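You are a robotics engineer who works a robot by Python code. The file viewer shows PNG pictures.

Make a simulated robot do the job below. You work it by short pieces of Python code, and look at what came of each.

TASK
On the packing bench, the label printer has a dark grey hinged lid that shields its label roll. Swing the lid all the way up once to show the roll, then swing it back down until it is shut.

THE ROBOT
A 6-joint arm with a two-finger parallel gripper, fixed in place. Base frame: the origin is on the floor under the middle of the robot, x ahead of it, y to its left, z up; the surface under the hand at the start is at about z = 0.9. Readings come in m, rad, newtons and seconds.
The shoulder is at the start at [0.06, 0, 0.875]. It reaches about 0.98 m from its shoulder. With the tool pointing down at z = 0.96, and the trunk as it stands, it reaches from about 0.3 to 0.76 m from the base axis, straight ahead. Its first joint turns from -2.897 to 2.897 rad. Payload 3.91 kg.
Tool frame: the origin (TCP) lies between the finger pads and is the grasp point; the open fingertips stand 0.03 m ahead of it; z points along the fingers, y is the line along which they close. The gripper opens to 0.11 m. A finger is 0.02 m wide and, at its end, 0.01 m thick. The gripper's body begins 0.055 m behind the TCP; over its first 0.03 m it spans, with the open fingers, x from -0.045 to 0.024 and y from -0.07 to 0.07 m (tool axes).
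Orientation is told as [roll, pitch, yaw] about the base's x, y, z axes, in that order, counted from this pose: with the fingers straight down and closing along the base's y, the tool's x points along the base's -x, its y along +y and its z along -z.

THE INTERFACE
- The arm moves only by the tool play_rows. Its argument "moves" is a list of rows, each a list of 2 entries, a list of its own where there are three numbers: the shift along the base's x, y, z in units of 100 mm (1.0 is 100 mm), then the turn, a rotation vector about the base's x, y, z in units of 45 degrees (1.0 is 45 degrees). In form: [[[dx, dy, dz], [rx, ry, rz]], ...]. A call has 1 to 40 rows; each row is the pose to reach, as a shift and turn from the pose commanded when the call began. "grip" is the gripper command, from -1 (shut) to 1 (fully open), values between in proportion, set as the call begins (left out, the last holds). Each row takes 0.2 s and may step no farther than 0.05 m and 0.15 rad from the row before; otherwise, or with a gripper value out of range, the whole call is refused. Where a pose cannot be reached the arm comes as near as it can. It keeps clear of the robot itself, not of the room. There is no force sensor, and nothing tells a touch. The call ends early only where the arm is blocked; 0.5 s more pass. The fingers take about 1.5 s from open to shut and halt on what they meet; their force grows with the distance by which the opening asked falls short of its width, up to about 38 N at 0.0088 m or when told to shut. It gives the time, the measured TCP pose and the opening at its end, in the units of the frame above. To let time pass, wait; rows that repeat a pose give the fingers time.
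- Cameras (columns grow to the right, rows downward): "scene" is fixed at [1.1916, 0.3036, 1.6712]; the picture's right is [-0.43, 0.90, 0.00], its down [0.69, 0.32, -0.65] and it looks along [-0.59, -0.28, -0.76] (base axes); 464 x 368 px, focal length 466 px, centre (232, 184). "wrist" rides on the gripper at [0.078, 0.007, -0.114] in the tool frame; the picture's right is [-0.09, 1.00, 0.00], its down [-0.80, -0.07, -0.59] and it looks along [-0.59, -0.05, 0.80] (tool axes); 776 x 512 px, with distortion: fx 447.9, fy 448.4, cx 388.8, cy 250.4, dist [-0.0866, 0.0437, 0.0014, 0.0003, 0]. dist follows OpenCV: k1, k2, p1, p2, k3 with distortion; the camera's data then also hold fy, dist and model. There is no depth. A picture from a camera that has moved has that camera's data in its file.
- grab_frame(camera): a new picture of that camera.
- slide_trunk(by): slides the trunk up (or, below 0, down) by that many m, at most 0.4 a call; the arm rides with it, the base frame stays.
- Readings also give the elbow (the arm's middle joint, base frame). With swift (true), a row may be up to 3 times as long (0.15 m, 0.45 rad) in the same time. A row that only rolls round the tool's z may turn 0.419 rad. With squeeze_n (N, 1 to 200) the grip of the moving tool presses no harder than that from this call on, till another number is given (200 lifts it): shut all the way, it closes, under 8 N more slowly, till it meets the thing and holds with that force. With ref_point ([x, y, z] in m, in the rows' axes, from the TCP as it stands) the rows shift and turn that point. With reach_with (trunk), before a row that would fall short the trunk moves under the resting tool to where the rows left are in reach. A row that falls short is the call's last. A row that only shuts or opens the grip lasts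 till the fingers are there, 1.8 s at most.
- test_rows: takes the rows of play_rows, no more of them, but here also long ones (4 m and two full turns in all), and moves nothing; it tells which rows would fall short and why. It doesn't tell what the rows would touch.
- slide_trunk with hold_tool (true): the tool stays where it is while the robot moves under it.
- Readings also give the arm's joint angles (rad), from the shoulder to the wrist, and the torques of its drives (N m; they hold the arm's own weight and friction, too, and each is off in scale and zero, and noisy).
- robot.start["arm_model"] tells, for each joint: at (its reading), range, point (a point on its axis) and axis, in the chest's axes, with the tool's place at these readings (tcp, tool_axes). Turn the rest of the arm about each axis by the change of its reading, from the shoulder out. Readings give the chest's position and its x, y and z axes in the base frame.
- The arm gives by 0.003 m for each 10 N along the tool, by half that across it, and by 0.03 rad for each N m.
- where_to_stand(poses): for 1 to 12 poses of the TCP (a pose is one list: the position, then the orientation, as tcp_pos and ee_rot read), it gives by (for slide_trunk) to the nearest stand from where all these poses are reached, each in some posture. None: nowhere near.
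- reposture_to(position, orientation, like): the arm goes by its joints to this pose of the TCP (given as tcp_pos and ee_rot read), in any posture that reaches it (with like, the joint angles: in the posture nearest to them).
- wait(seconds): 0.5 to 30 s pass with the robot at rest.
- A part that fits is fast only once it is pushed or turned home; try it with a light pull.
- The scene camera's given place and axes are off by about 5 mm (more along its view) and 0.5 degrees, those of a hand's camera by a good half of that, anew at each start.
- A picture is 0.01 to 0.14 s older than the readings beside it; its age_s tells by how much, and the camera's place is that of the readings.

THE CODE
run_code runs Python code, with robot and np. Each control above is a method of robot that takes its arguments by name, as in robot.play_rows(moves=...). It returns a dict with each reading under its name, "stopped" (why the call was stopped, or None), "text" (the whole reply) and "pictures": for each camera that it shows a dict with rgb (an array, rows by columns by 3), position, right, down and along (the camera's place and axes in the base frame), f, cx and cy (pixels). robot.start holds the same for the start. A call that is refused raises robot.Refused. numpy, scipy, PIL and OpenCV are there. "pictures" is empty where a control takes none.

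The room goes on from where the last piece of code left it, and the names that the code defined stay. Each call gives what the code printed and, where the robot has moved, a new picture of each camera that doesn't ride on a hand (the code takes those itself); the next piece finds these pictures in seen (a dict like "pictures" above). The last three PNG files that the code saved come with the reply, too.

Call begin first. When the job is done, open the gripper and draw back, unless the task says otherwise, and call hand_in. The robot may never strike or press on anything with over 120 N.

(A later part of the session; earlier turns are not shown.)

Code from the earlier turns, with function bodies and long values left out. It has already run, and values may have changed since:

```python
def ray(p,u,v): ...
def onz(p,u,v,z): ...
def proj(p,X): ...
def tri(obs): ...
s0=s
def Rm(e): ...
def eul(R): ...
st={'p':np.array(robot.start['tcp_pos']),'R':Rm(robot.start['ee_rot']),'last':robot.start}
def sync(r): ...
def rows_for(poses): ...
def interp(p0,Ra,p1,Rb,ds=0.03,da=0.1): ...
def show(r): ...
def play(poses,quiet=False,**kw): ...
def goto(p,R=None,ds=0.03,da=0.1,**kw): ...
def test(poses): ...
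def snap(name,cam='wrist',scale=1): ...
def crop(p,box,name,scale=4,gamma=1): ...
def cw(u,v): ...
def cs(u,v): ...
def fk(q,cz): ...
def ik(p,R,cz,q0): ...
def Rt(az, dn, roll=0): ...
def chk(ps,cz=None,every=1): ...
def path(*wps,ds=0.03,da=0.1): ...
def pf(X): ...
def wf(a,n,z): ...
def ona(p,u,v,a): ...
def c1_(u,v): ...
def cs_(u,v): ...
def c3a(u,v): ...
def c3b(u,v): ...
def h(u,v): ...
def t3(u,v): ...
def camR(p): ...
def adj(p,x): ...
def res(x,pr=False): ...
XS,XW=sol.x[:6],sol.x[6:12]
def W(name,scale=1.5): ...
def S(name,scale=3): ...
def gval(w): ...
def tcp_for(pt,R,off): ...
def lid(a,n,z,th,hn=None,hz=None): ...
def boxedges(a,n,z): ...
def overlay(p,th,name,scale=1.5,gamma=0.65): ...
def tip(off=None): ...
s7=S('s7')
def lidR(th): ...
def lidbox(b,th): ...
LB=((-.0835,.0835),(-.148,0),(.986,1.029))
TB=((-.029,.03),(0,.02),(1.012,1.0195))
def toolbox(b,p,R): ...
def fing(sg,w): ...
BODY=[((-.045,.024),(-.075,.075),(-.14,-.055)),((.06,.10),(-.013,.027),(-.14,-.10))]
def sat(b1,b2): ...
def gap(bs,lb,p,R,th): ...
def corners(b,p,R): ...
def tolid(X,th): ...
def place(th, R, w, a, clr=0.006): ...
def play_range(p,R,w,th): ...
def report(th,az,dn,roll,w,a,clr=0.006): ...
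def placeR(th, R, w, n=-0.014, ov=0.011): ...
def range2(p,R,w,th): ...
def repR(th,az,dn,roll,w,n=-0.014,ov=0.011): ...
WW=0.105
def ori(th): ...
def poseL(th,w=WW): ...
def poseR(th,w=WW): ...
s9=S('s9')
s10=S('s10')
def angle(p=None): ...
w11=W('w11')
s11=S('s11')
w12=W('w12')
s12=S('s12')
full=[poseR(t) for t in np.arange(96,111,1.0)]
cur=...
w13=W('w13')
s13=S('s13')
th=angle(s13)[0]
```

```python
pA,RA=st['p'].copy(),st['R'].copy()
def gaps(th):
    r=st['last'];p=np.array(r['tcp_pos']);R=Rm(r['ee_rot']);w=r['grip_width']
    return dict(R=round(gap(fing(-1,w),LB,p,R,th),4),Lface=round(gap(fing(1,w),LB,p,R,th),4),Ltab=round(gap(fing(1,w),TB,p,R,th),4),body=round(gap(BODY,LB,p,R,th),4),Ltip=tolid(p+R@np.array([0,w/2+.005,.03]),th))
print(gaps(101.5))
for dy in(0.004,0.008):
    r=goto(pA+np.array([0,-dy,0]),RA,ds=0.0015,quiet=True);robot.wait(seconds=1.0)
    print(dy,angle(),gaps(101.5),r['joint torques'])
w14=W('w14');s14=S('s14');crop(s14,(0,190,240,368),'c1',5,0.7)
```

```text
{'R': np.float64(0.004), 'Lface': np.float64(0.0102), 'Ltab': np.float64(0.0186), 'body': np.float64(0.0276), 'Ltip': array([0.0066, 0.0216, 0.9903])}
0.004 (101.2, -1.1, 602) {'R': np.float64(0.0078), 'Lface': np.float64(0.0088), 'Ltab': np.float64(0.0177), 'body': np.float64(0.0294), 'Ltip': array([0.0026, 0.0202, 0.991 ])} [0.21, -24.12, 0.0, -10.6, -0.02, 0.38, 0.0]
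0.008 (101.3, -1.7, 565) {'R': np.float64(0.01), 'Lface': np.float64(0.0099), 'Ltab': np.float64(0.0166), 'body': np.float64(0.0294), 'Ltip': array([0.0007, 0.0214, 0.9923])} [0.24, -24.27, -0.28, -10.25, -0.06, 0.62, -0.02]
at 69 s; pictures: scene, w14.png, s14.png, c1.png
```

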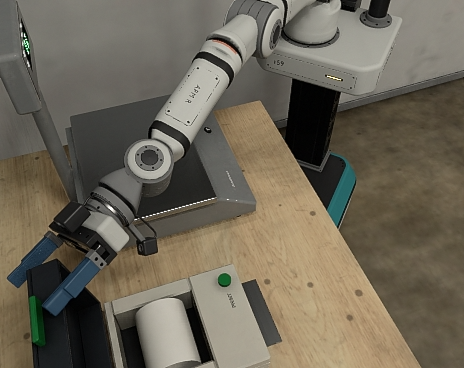

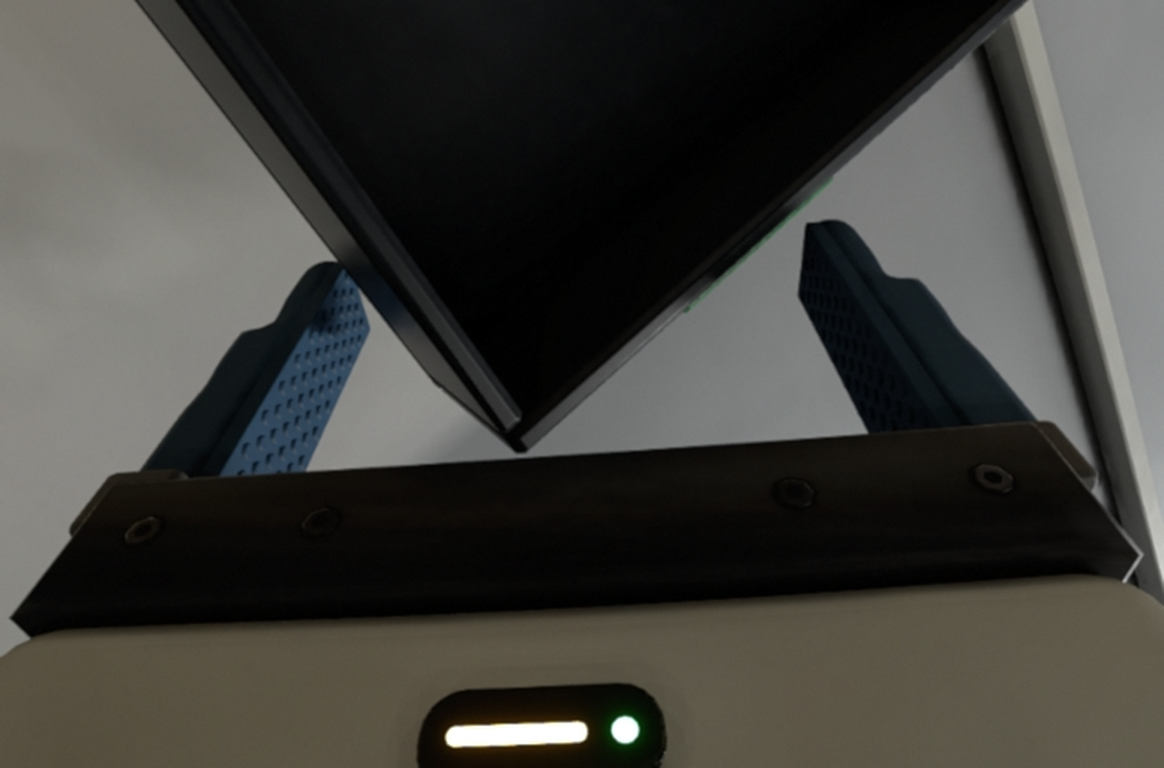

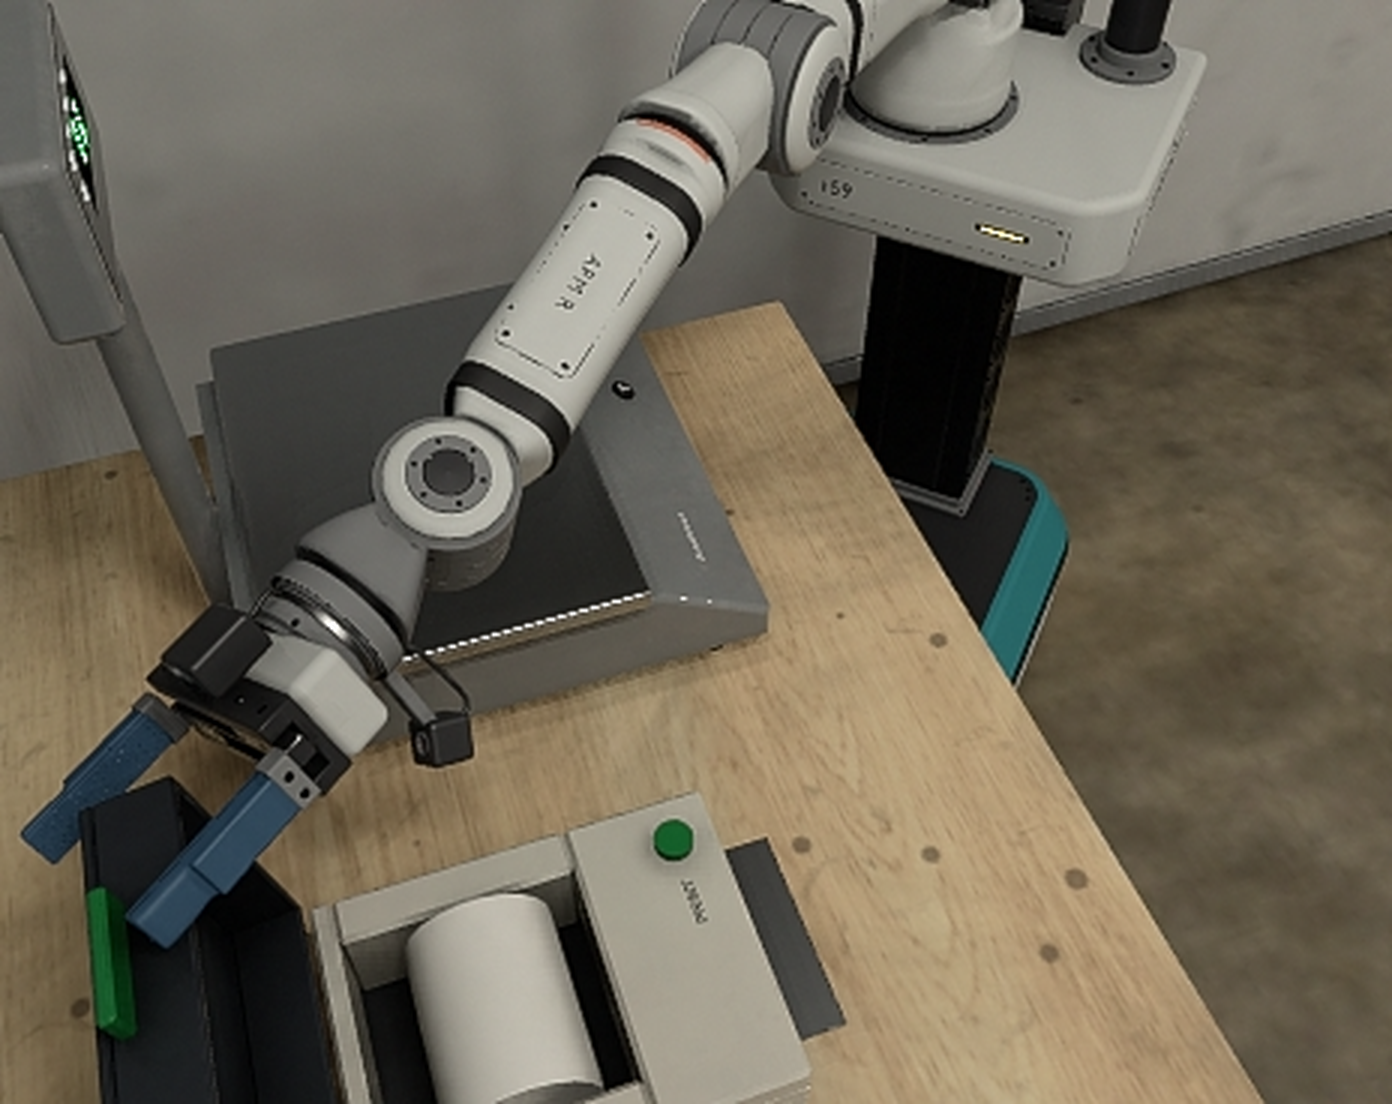

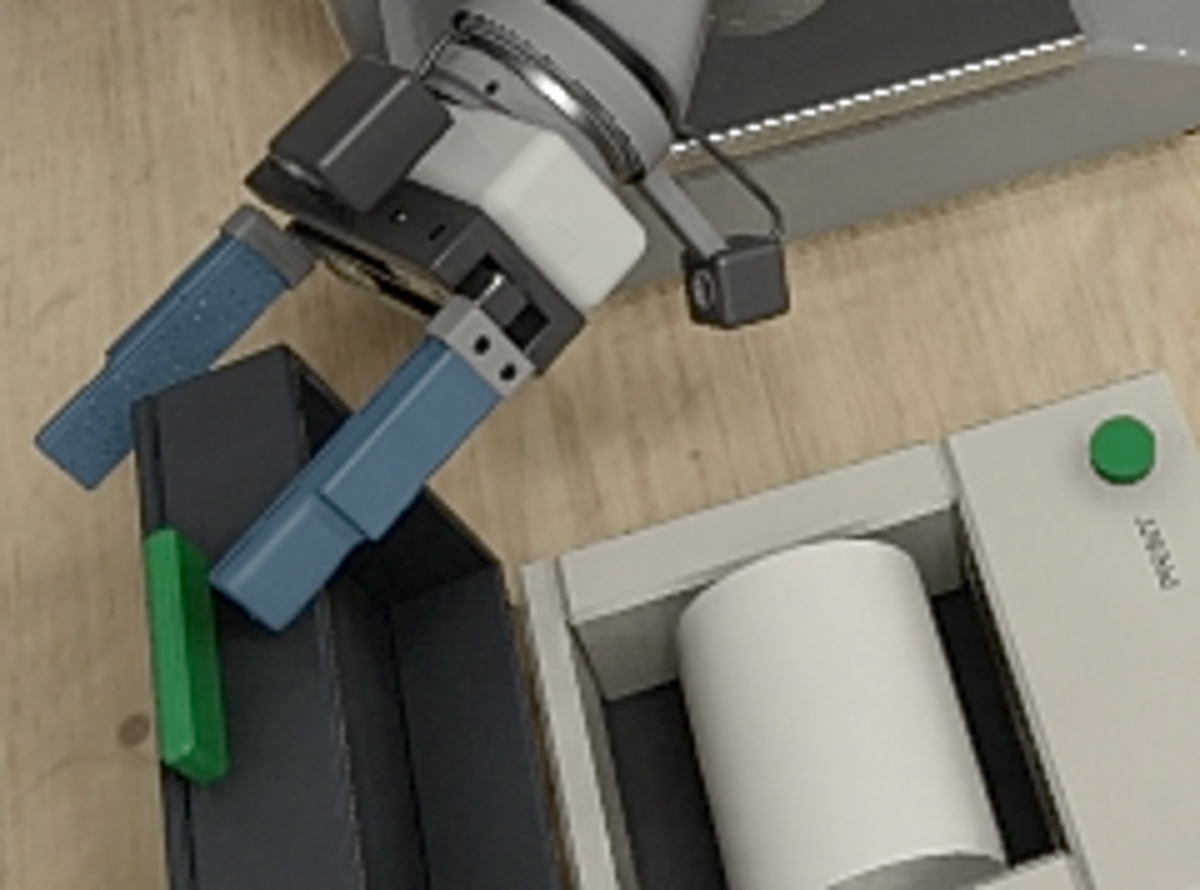

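```python
for d in([0.001,-0.016,-0.002],[0.002,-0.022,-0.003],[0.002,-0.026,-0.003],[0.002,-0.029,-0.003],[0.002,-0.032,-0.003],[0.002,-0.035,-0.003]):
    r=goto(pA+np.array(d),RA,ds=0.0015,quiet=True);r2=robot.wait(seconds=0.6)
    g=gaps(101.5);a_=angle()
    print(d,a_,'short' if 'out of reach' in r['text'] else '',g['Ltab'],g['Lface'],g['Ltip'],(np.array(r['tcp_pos'])-st['p'])*1000,r2['joint torques'])
    if r2['joint torques'][0]>2.0 or 'out of reach' in r['text'] or r['stopped'] or a_[0]>103.5:break
w15=W('w15');s15=S('s15');crop(s15,(0,190,240,368),'c1',5,0.7)
```

```text
[0.001, -0.016, -0.002] (101.4, -3.0, 518)  0.0075 0.0113 [-0.004   0.0233  1.0019] [1.7832 1.4613 2.9429] [0.5, -24.69, -0.22, -10.43, -0.08, 0.33, 0.03]
[0.002, -0.022, -0.003] (101.3, -4.9, 480)  0.0027 0.0101 [-0.009   0.0222  1.0066] [0.2832 0.8613 2.0429] [0.02, -24.68, -0.31, -10.04, -0.13, 0.24, 0.06]
[0.002, -0.026, -0.003] (101.3, -5.1, 479)  0.0026 0.0101 [-0.0106  0.0222  1.0067] [-0.3168  3.4613  1.9429] [3.1, -23.65, 0.1, -10.05, 0.06, 1.2, 0.07]
at 74 s; pictures: scene, w15.png, s15.png, c1.png
```

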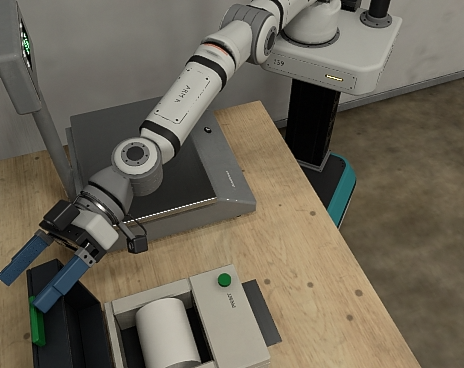

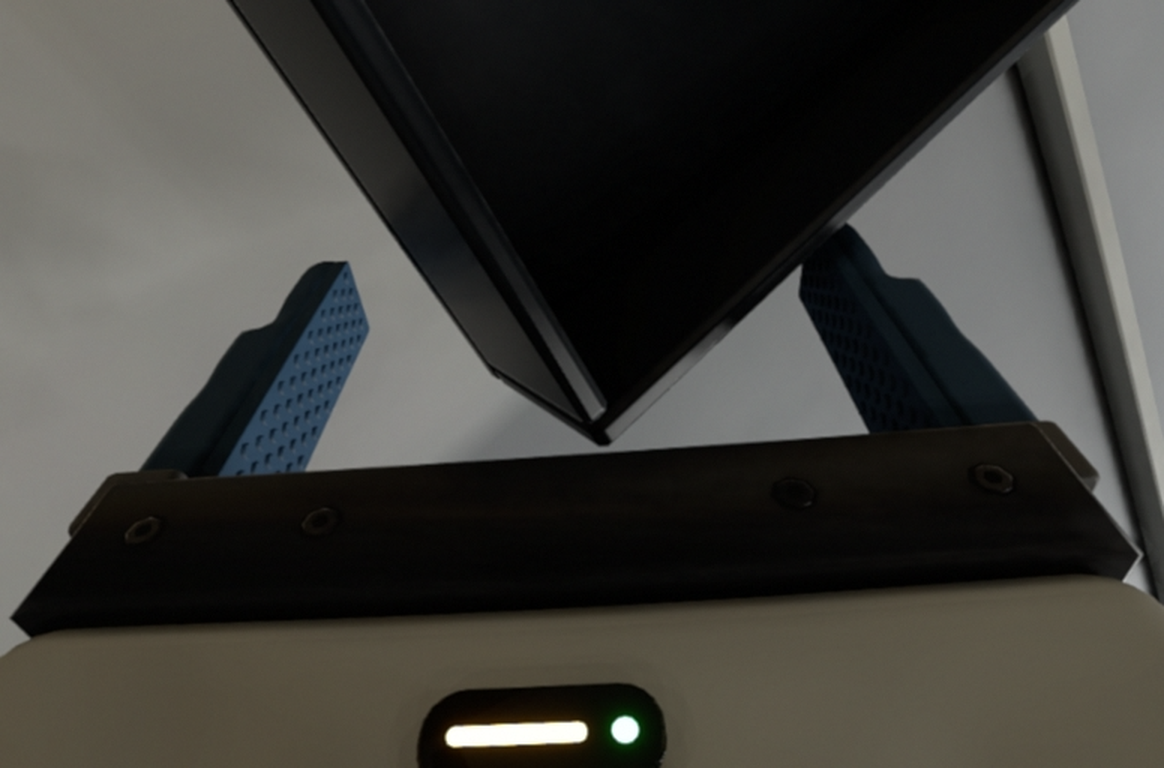

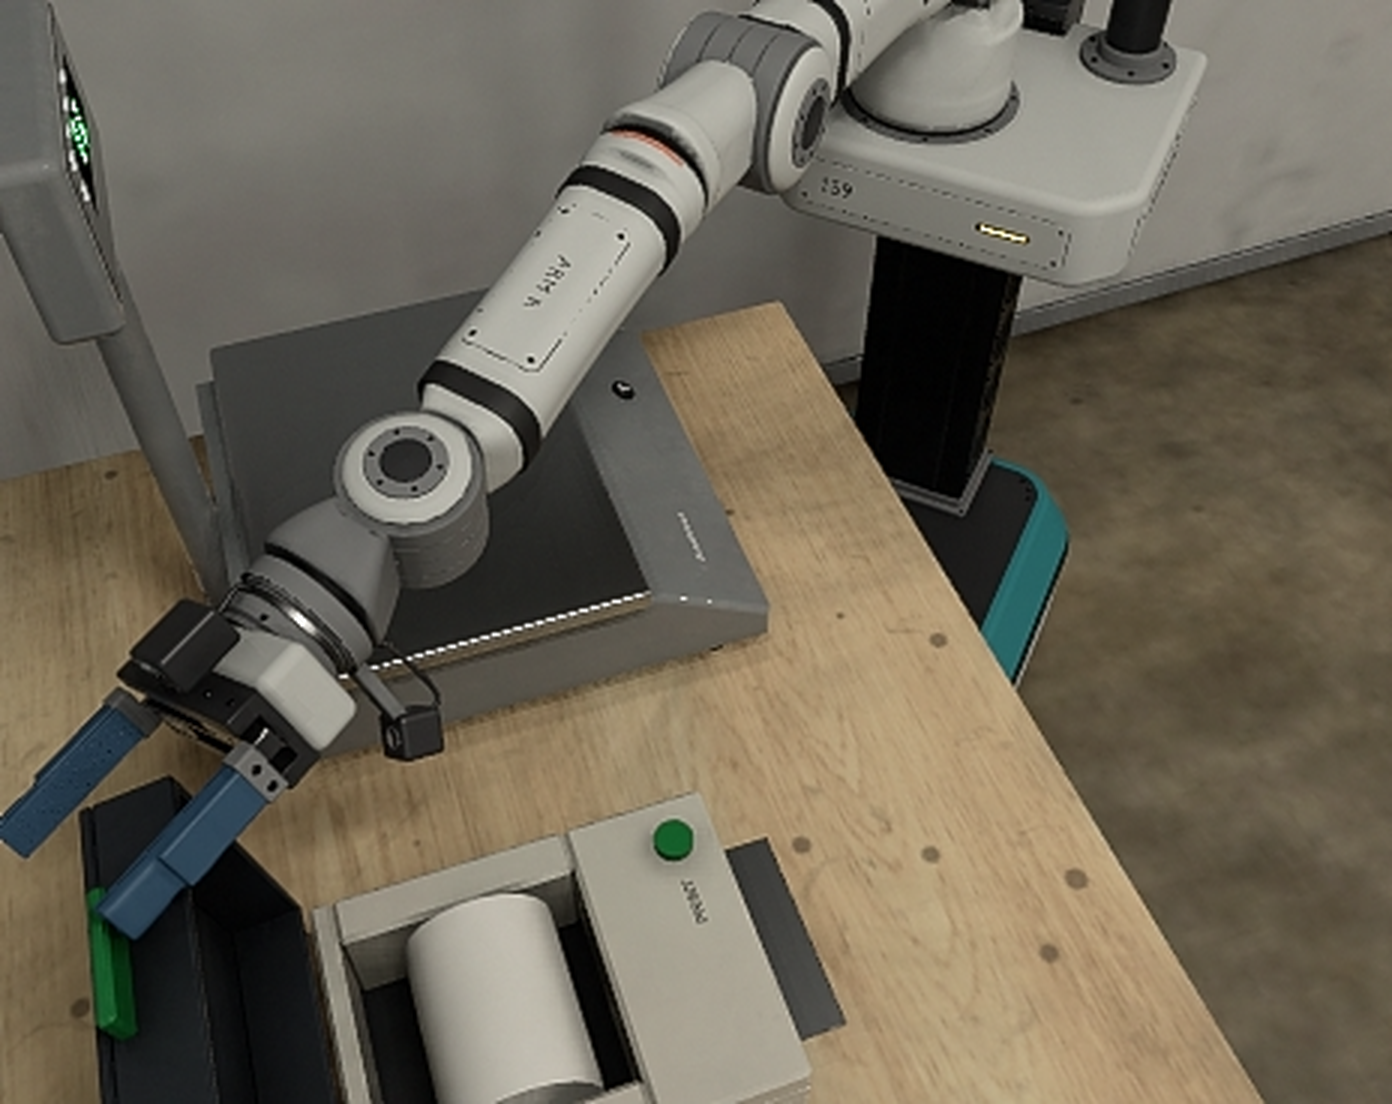

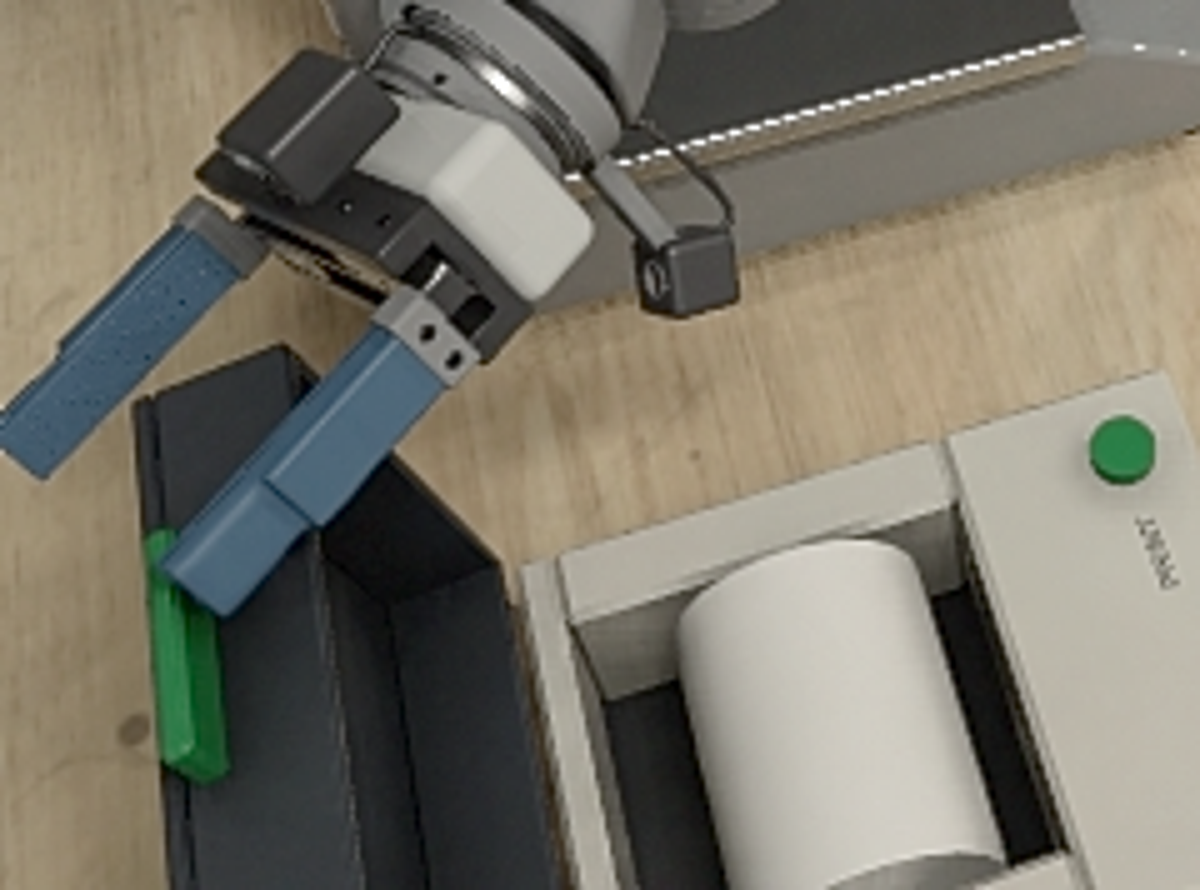

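```python
goto(pA+np.array([0,-0.016,0]),RA,ds=0.003,quiet=True)
goto(pA,RA,ds=0.003,quiet=True);robot.wait(seconds=1.0)
print('open',angle())
ps=[poseR(t) for t in np.arange(105.5,96.9,-0.5)]
r=play(ps,quiet=True);print(97,angle(),r['joint torques'])
p,R=poseL(86);r=goto(p,R,ds=0.0015,quiet=True);cur=86;print(86,angle(),r['joint torques'])
for tgt in(80,74,68,62,56):
    r=play([poseL(t) for t in np.arange(cur-0.75,tgt-.1,-0.75)],quiet=True);cur=tgt
    robot.wait(seconds=0.5);a_=angle()
    print(tgt,a_,r['stopped'],(np.array(r['tcp_pos'])-st['p'])*1000,r['joint torques'])
    if r['stopped'] or not(-3<a_[0]-tgt<11) or abs(r['joint torques'][0])>8:break
w16=W('w16');s16=S('s16');th=angle(s16)[0];overlay(w16,th,'o16');crop(s16,(20,190,260,368),'c1',5,0.7)
```

```text
open (101.2, -1.0, 610)
97 (95.4, -0.4, 553) [-1.55, -23.9, 0.05, -10.04, -0.15, 0.64, 0.07]
86 (92.8, -0.5, 504) [-1.59, -24.56, -0.28, -10.37, -0.14, 0.64, 0.03]
80 (87.2, -0.4, 416) None [-0.7619 -0.2525 -0.0664] [-0.06, -23.47, -0.21, -10.04, -0.16, 0.94, 0.15]
74 (79.6, -0.7, 412) None [0.5622 0.0754 0.138 ] [-1.2, -22.86, -0.11, -9.0, -0.15, 0.71, 0.11]
68 (72.7, -0.7, 431) None [ 0.7574  0.3475 -0.0329] [-0.62, -23.18, -0.33, -9.94, -0.15, 1.11, 0.01]
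62 (66.1, -0.6, 514) None [0.4808 0.1033 2.1303] [0.17, -22.62, -0.33, -9.51, -0.25, 1.11, 0.1]
56 (62.3, -0.6, 558) None [ 0.5479 -1.6039  0.6676] [0.29, -22.0, 0.01, -9.91, -0.26, 1.16, 0.06]
at 98 s; pictures: scene, s16.png, o16.png, c1.png
```

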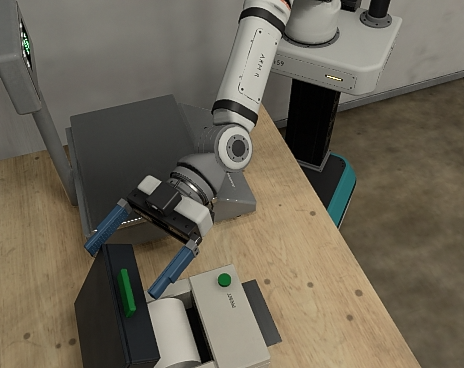

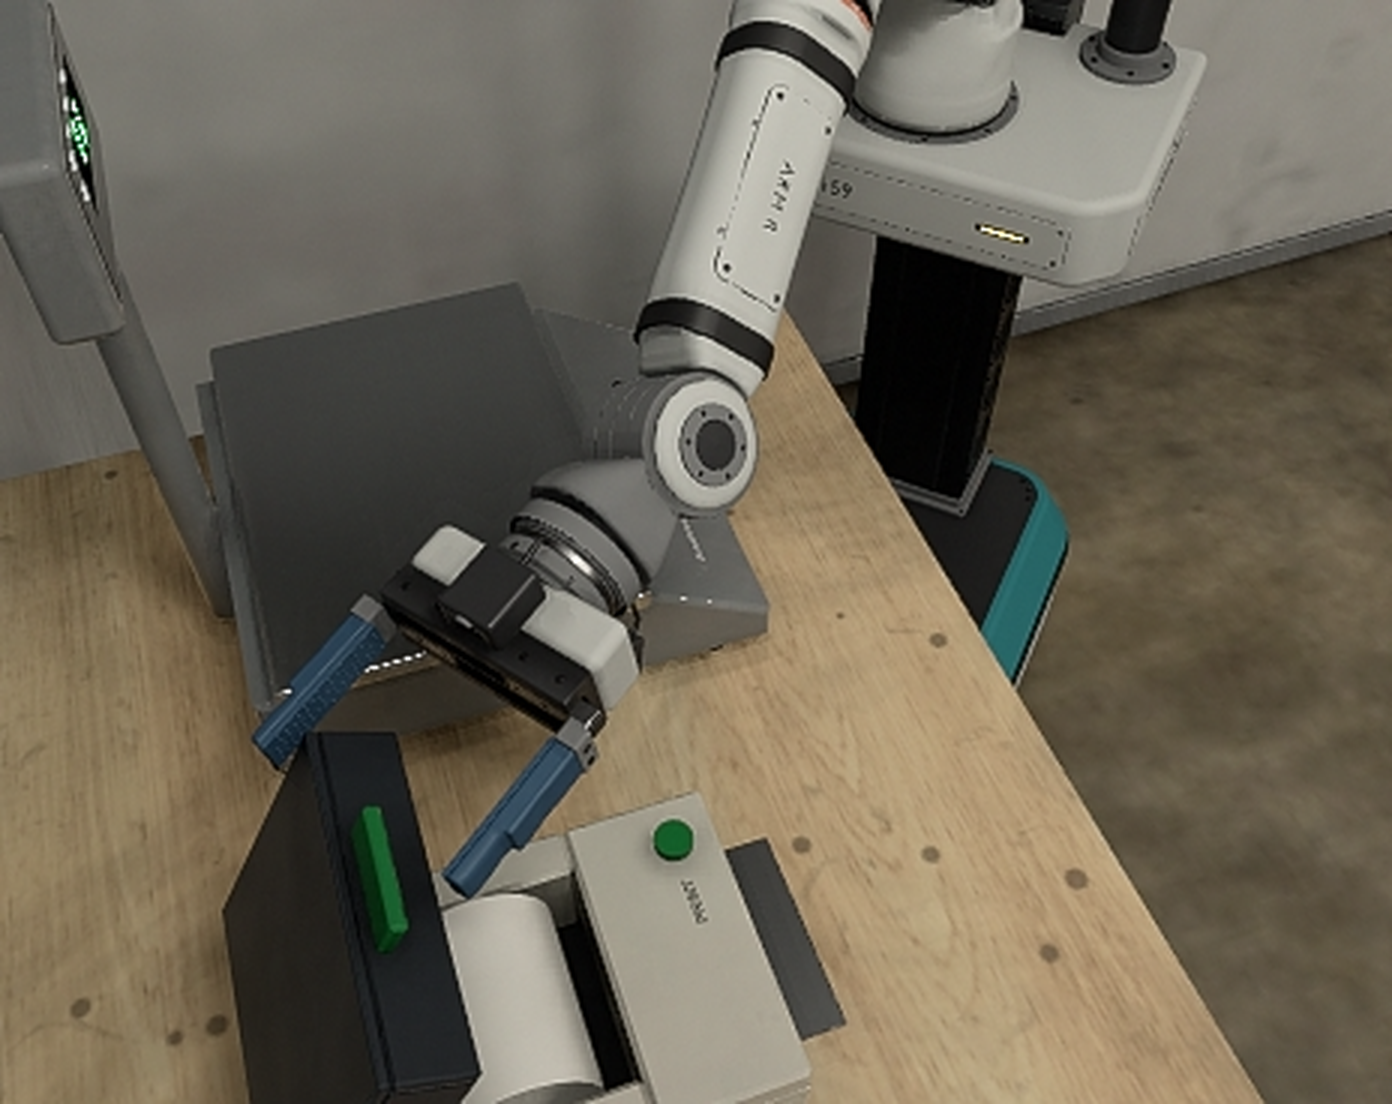

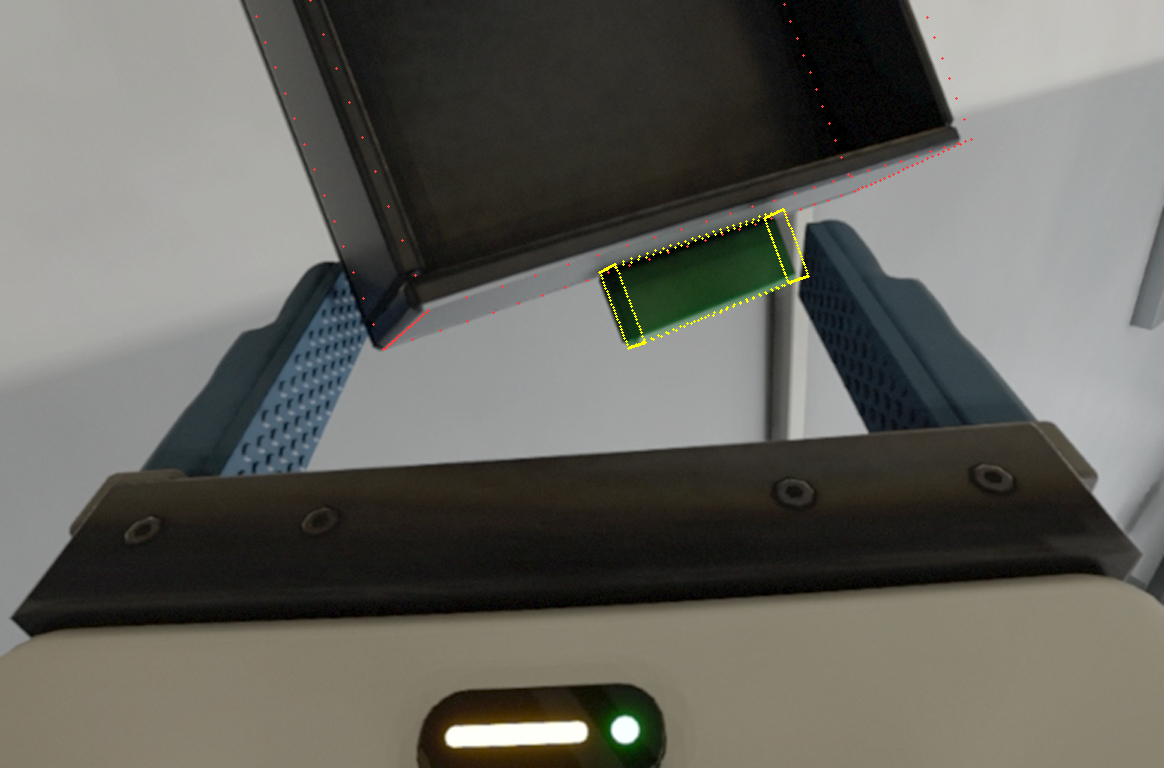

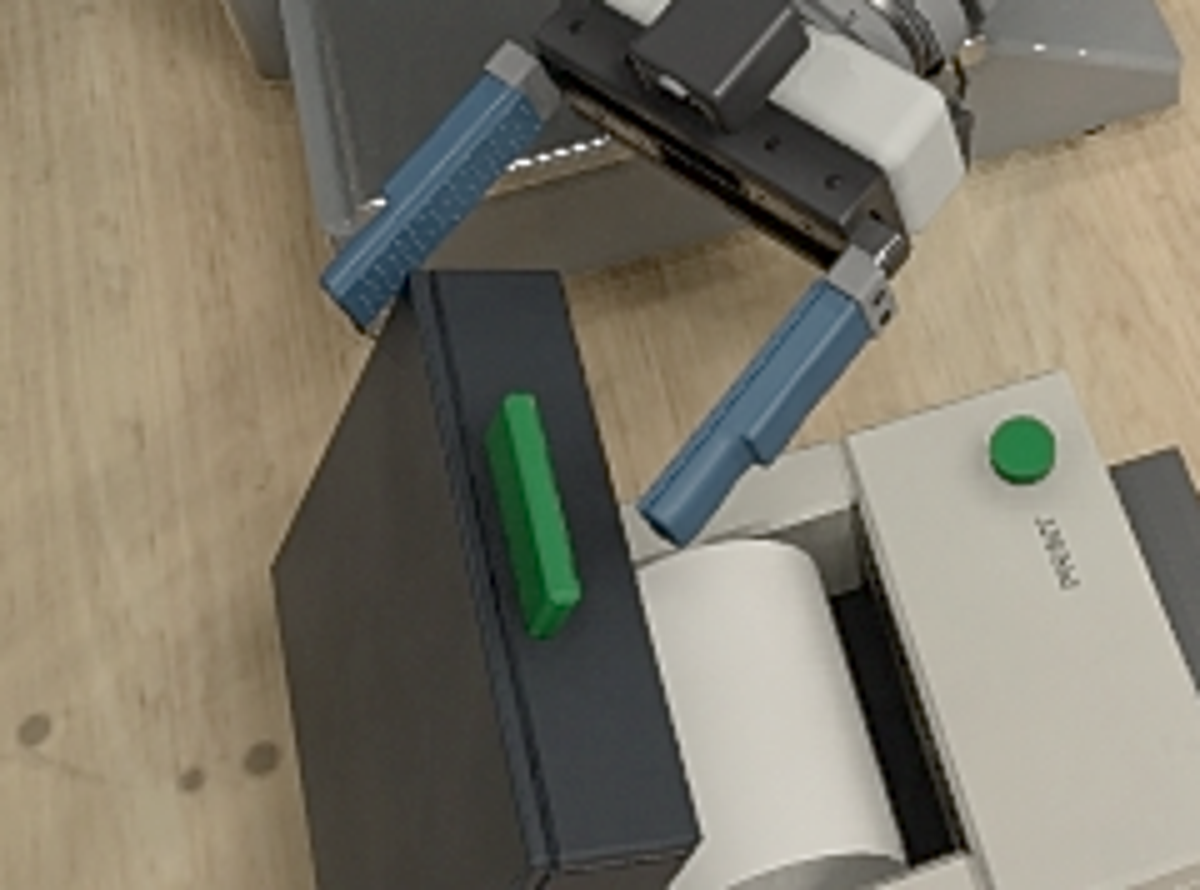

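```python
def poseC(th):
    R=Rt(-10.3,9.3,1.5+(th-56)*0.6);return place(th,R,WW,0.011,0.0055),R
for t_ in(54,50,46,42,38):
    p,R=poseC(t_);print(t_,play_range(p,R,WW,t_),round(gap(fing(-1,WW),LB,p,R,t_),4),'lowest %.3f'%min(corners(b,p,R)[:,2].min() for b in BODY))
for tgt in(53,50,47,44):
    r=play([poseC(t) for t in np.arange(cur-0.5,tgt-.1,-0.5)],quiet=True);cur=tgt
    robot.wait(seconds=1.0);a_=angle()
    print(tgt,a_,r['stopped'],(np.array(r['tcp_pos'])-st['p'])*1000,r['joint angles'],r['joint torques'])
    if r['stopped'] or a_[0]-tgt<2 or abs(r['joint torques'][0])>8:break
w17=W('w17');s17=S('s17');th=angle(s17)[0];overlay(w17,th,'o17');crop(s17,(20,190,260,368),'c1',5,0.7)
```

```text
54 (np.float64(0.0), np.float64(6.5)) 0.0098 lowest 1.052
50 (np.float64(-0.5), np.float64(6.5)) 0.0103 lowest 1.046
46 (np.float64(0.0), np.float64(6.5)) 0.0108 lowest 1.041
42 (np.float64(-0.5), np.float64(7.0)) 0.0115 lowest 1.034
38 (np.float64(0.0), np.float64(7.0)) 0.0123 lowest 1.028
53 (58.2, -0.8, 571) None [-0.1071  0.0653  1.884 ] [-0.127, 0.974, 0.0, 1.108, -2.391, 0.452, 2.492] [-0.25, -21.22, 0.04, -9.44, -0.12, 0.95, 0.08]
50 (50.2, -1.1, 604) None [0.4502 1.5005 1.2045] [-0.14, 0.969, 0.0, 1.131, -2.389, 0.473, 2.464] [0.31, -21.93, -0.13, -9.65, -0.2, 1.35, 0.02]
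at 103 s; pictures: scene, s17.png, o17.png, c1.png
```

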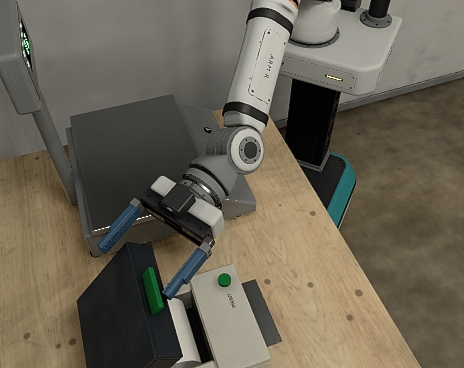

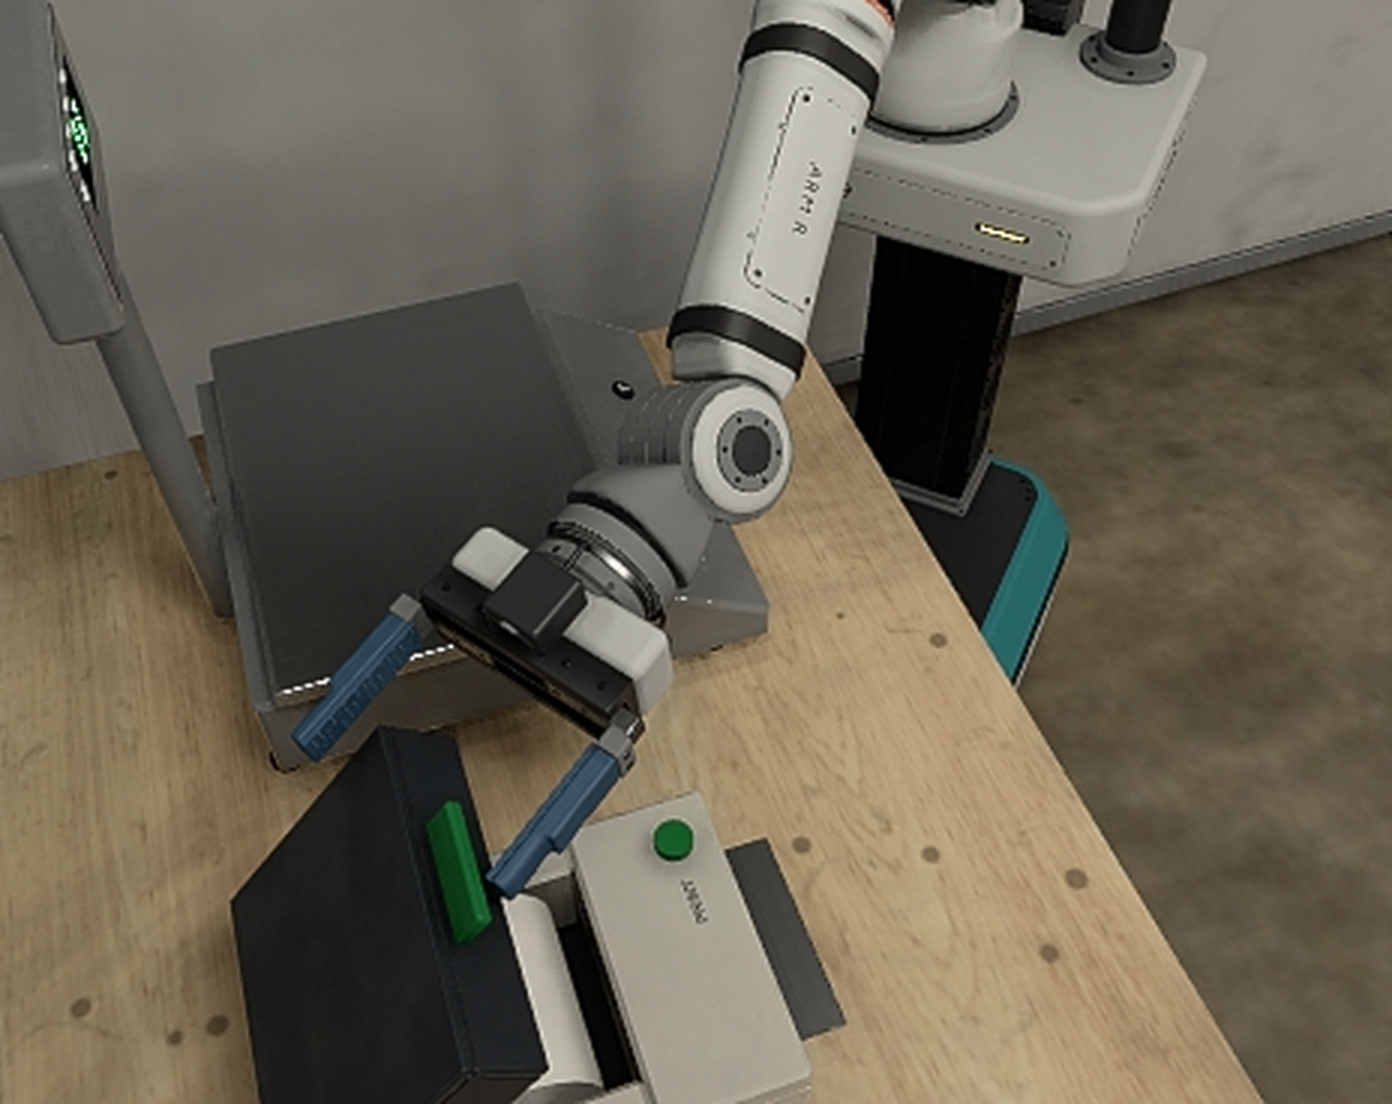

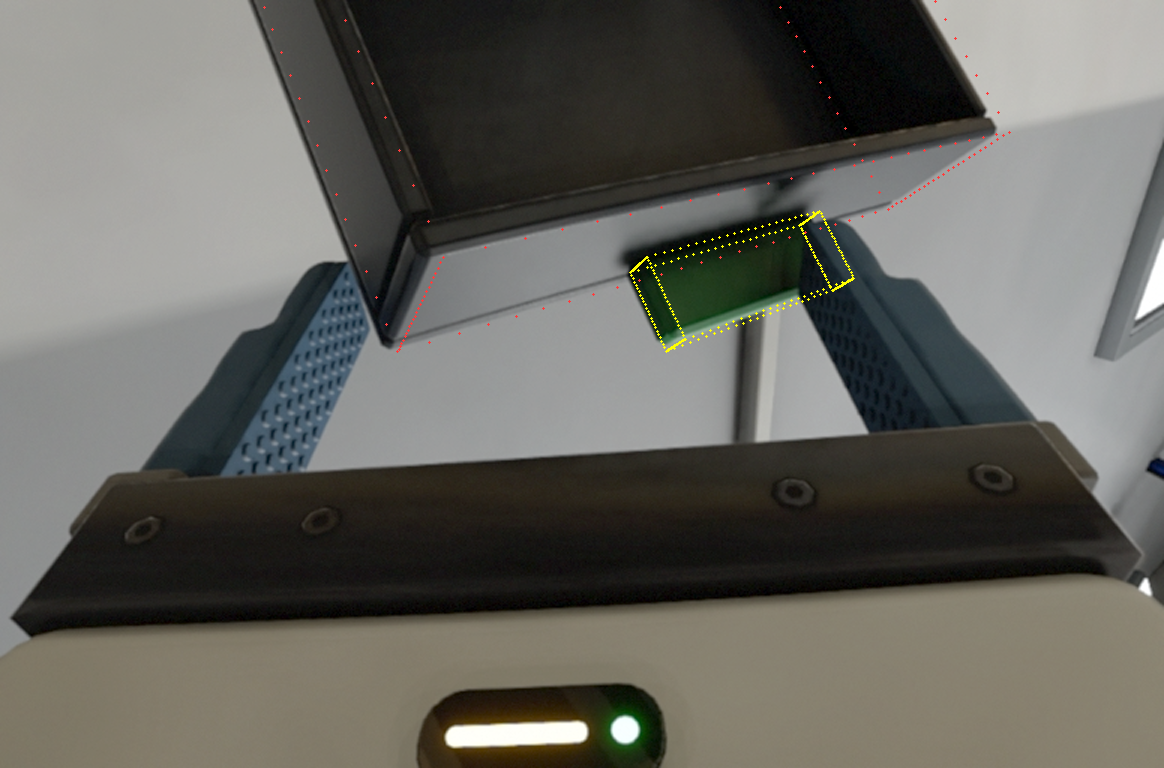

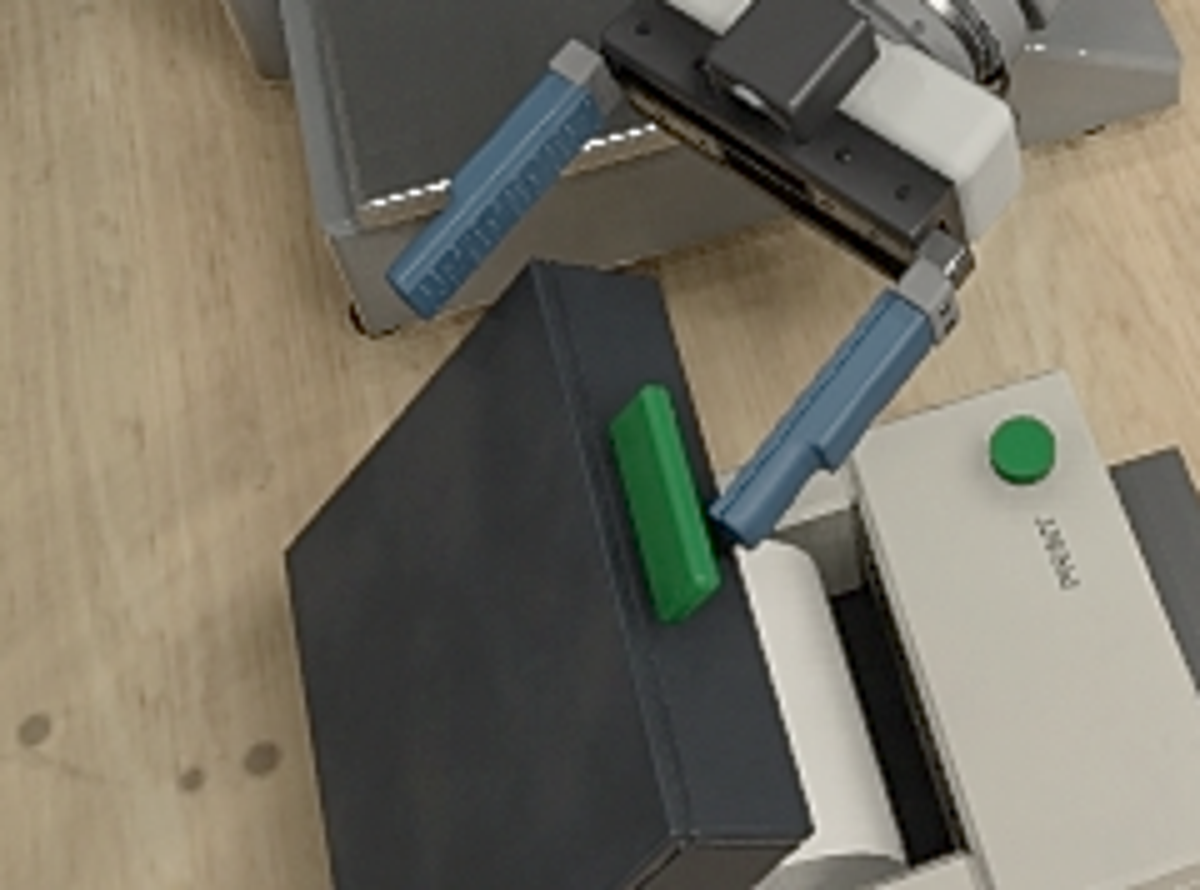

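```python
HN,HZ=-0.1485,0.9865
ps=interp(st['p'],st['R'],*poseL(49),ds=0.002,da=0.03)+[poseL(t) for t in np.arange(48.25,35.9,-0.75)]
r=play(ps);print(angle())
if not r['stopped']:
    r=play([poseL(t) for t in np.arange(35.25,17.9,-0.75)])
w18=W('w18');s18=S('s18');overlay(w18,18,'o18');overlay(s18,18,'os18',3)
```

```text
t 107.3 tcp [0.9298, 0.0914, 1.1447] rot [-1.183, -0.714, 0.985] w 0.1051 stop None
  q [-0.222, 0.956, 0.0, 1.04, -1.728, 0.529, 1.105] tau [0.25, -21.93, 0.02, -9.67, -0.49, 0.74, 0.03] elbow [0.4006, 0.0764, 1.3212] chest 1.1224
  err mm [-1.2547 -0.3334  1.751 ] rad [-0.0042  0.0015  0.0018]
(36.4, -1.0, 611)
t 112.4 tcp [0.9341, 0.1387, 1.1173] rot [-1.155, 0.005, 1.097] w 0.1052 stop None
  q [-0.309, 1.114, 0.0, 0.731, -1.251, 0.747, -0.045] tau [-0.1, -23.57, 0.13, -10.51, -0.81, 0.1, 0.07] elbow [0.4178, 0.1129, 1.2666] chest 1.1224
  err mm [0.2758 0.0185 0.7117] rad [-0.0059 -0.0005 -0.0025]
at 112 s; pictures: scene, s18.png, o18.png, os18.png
```

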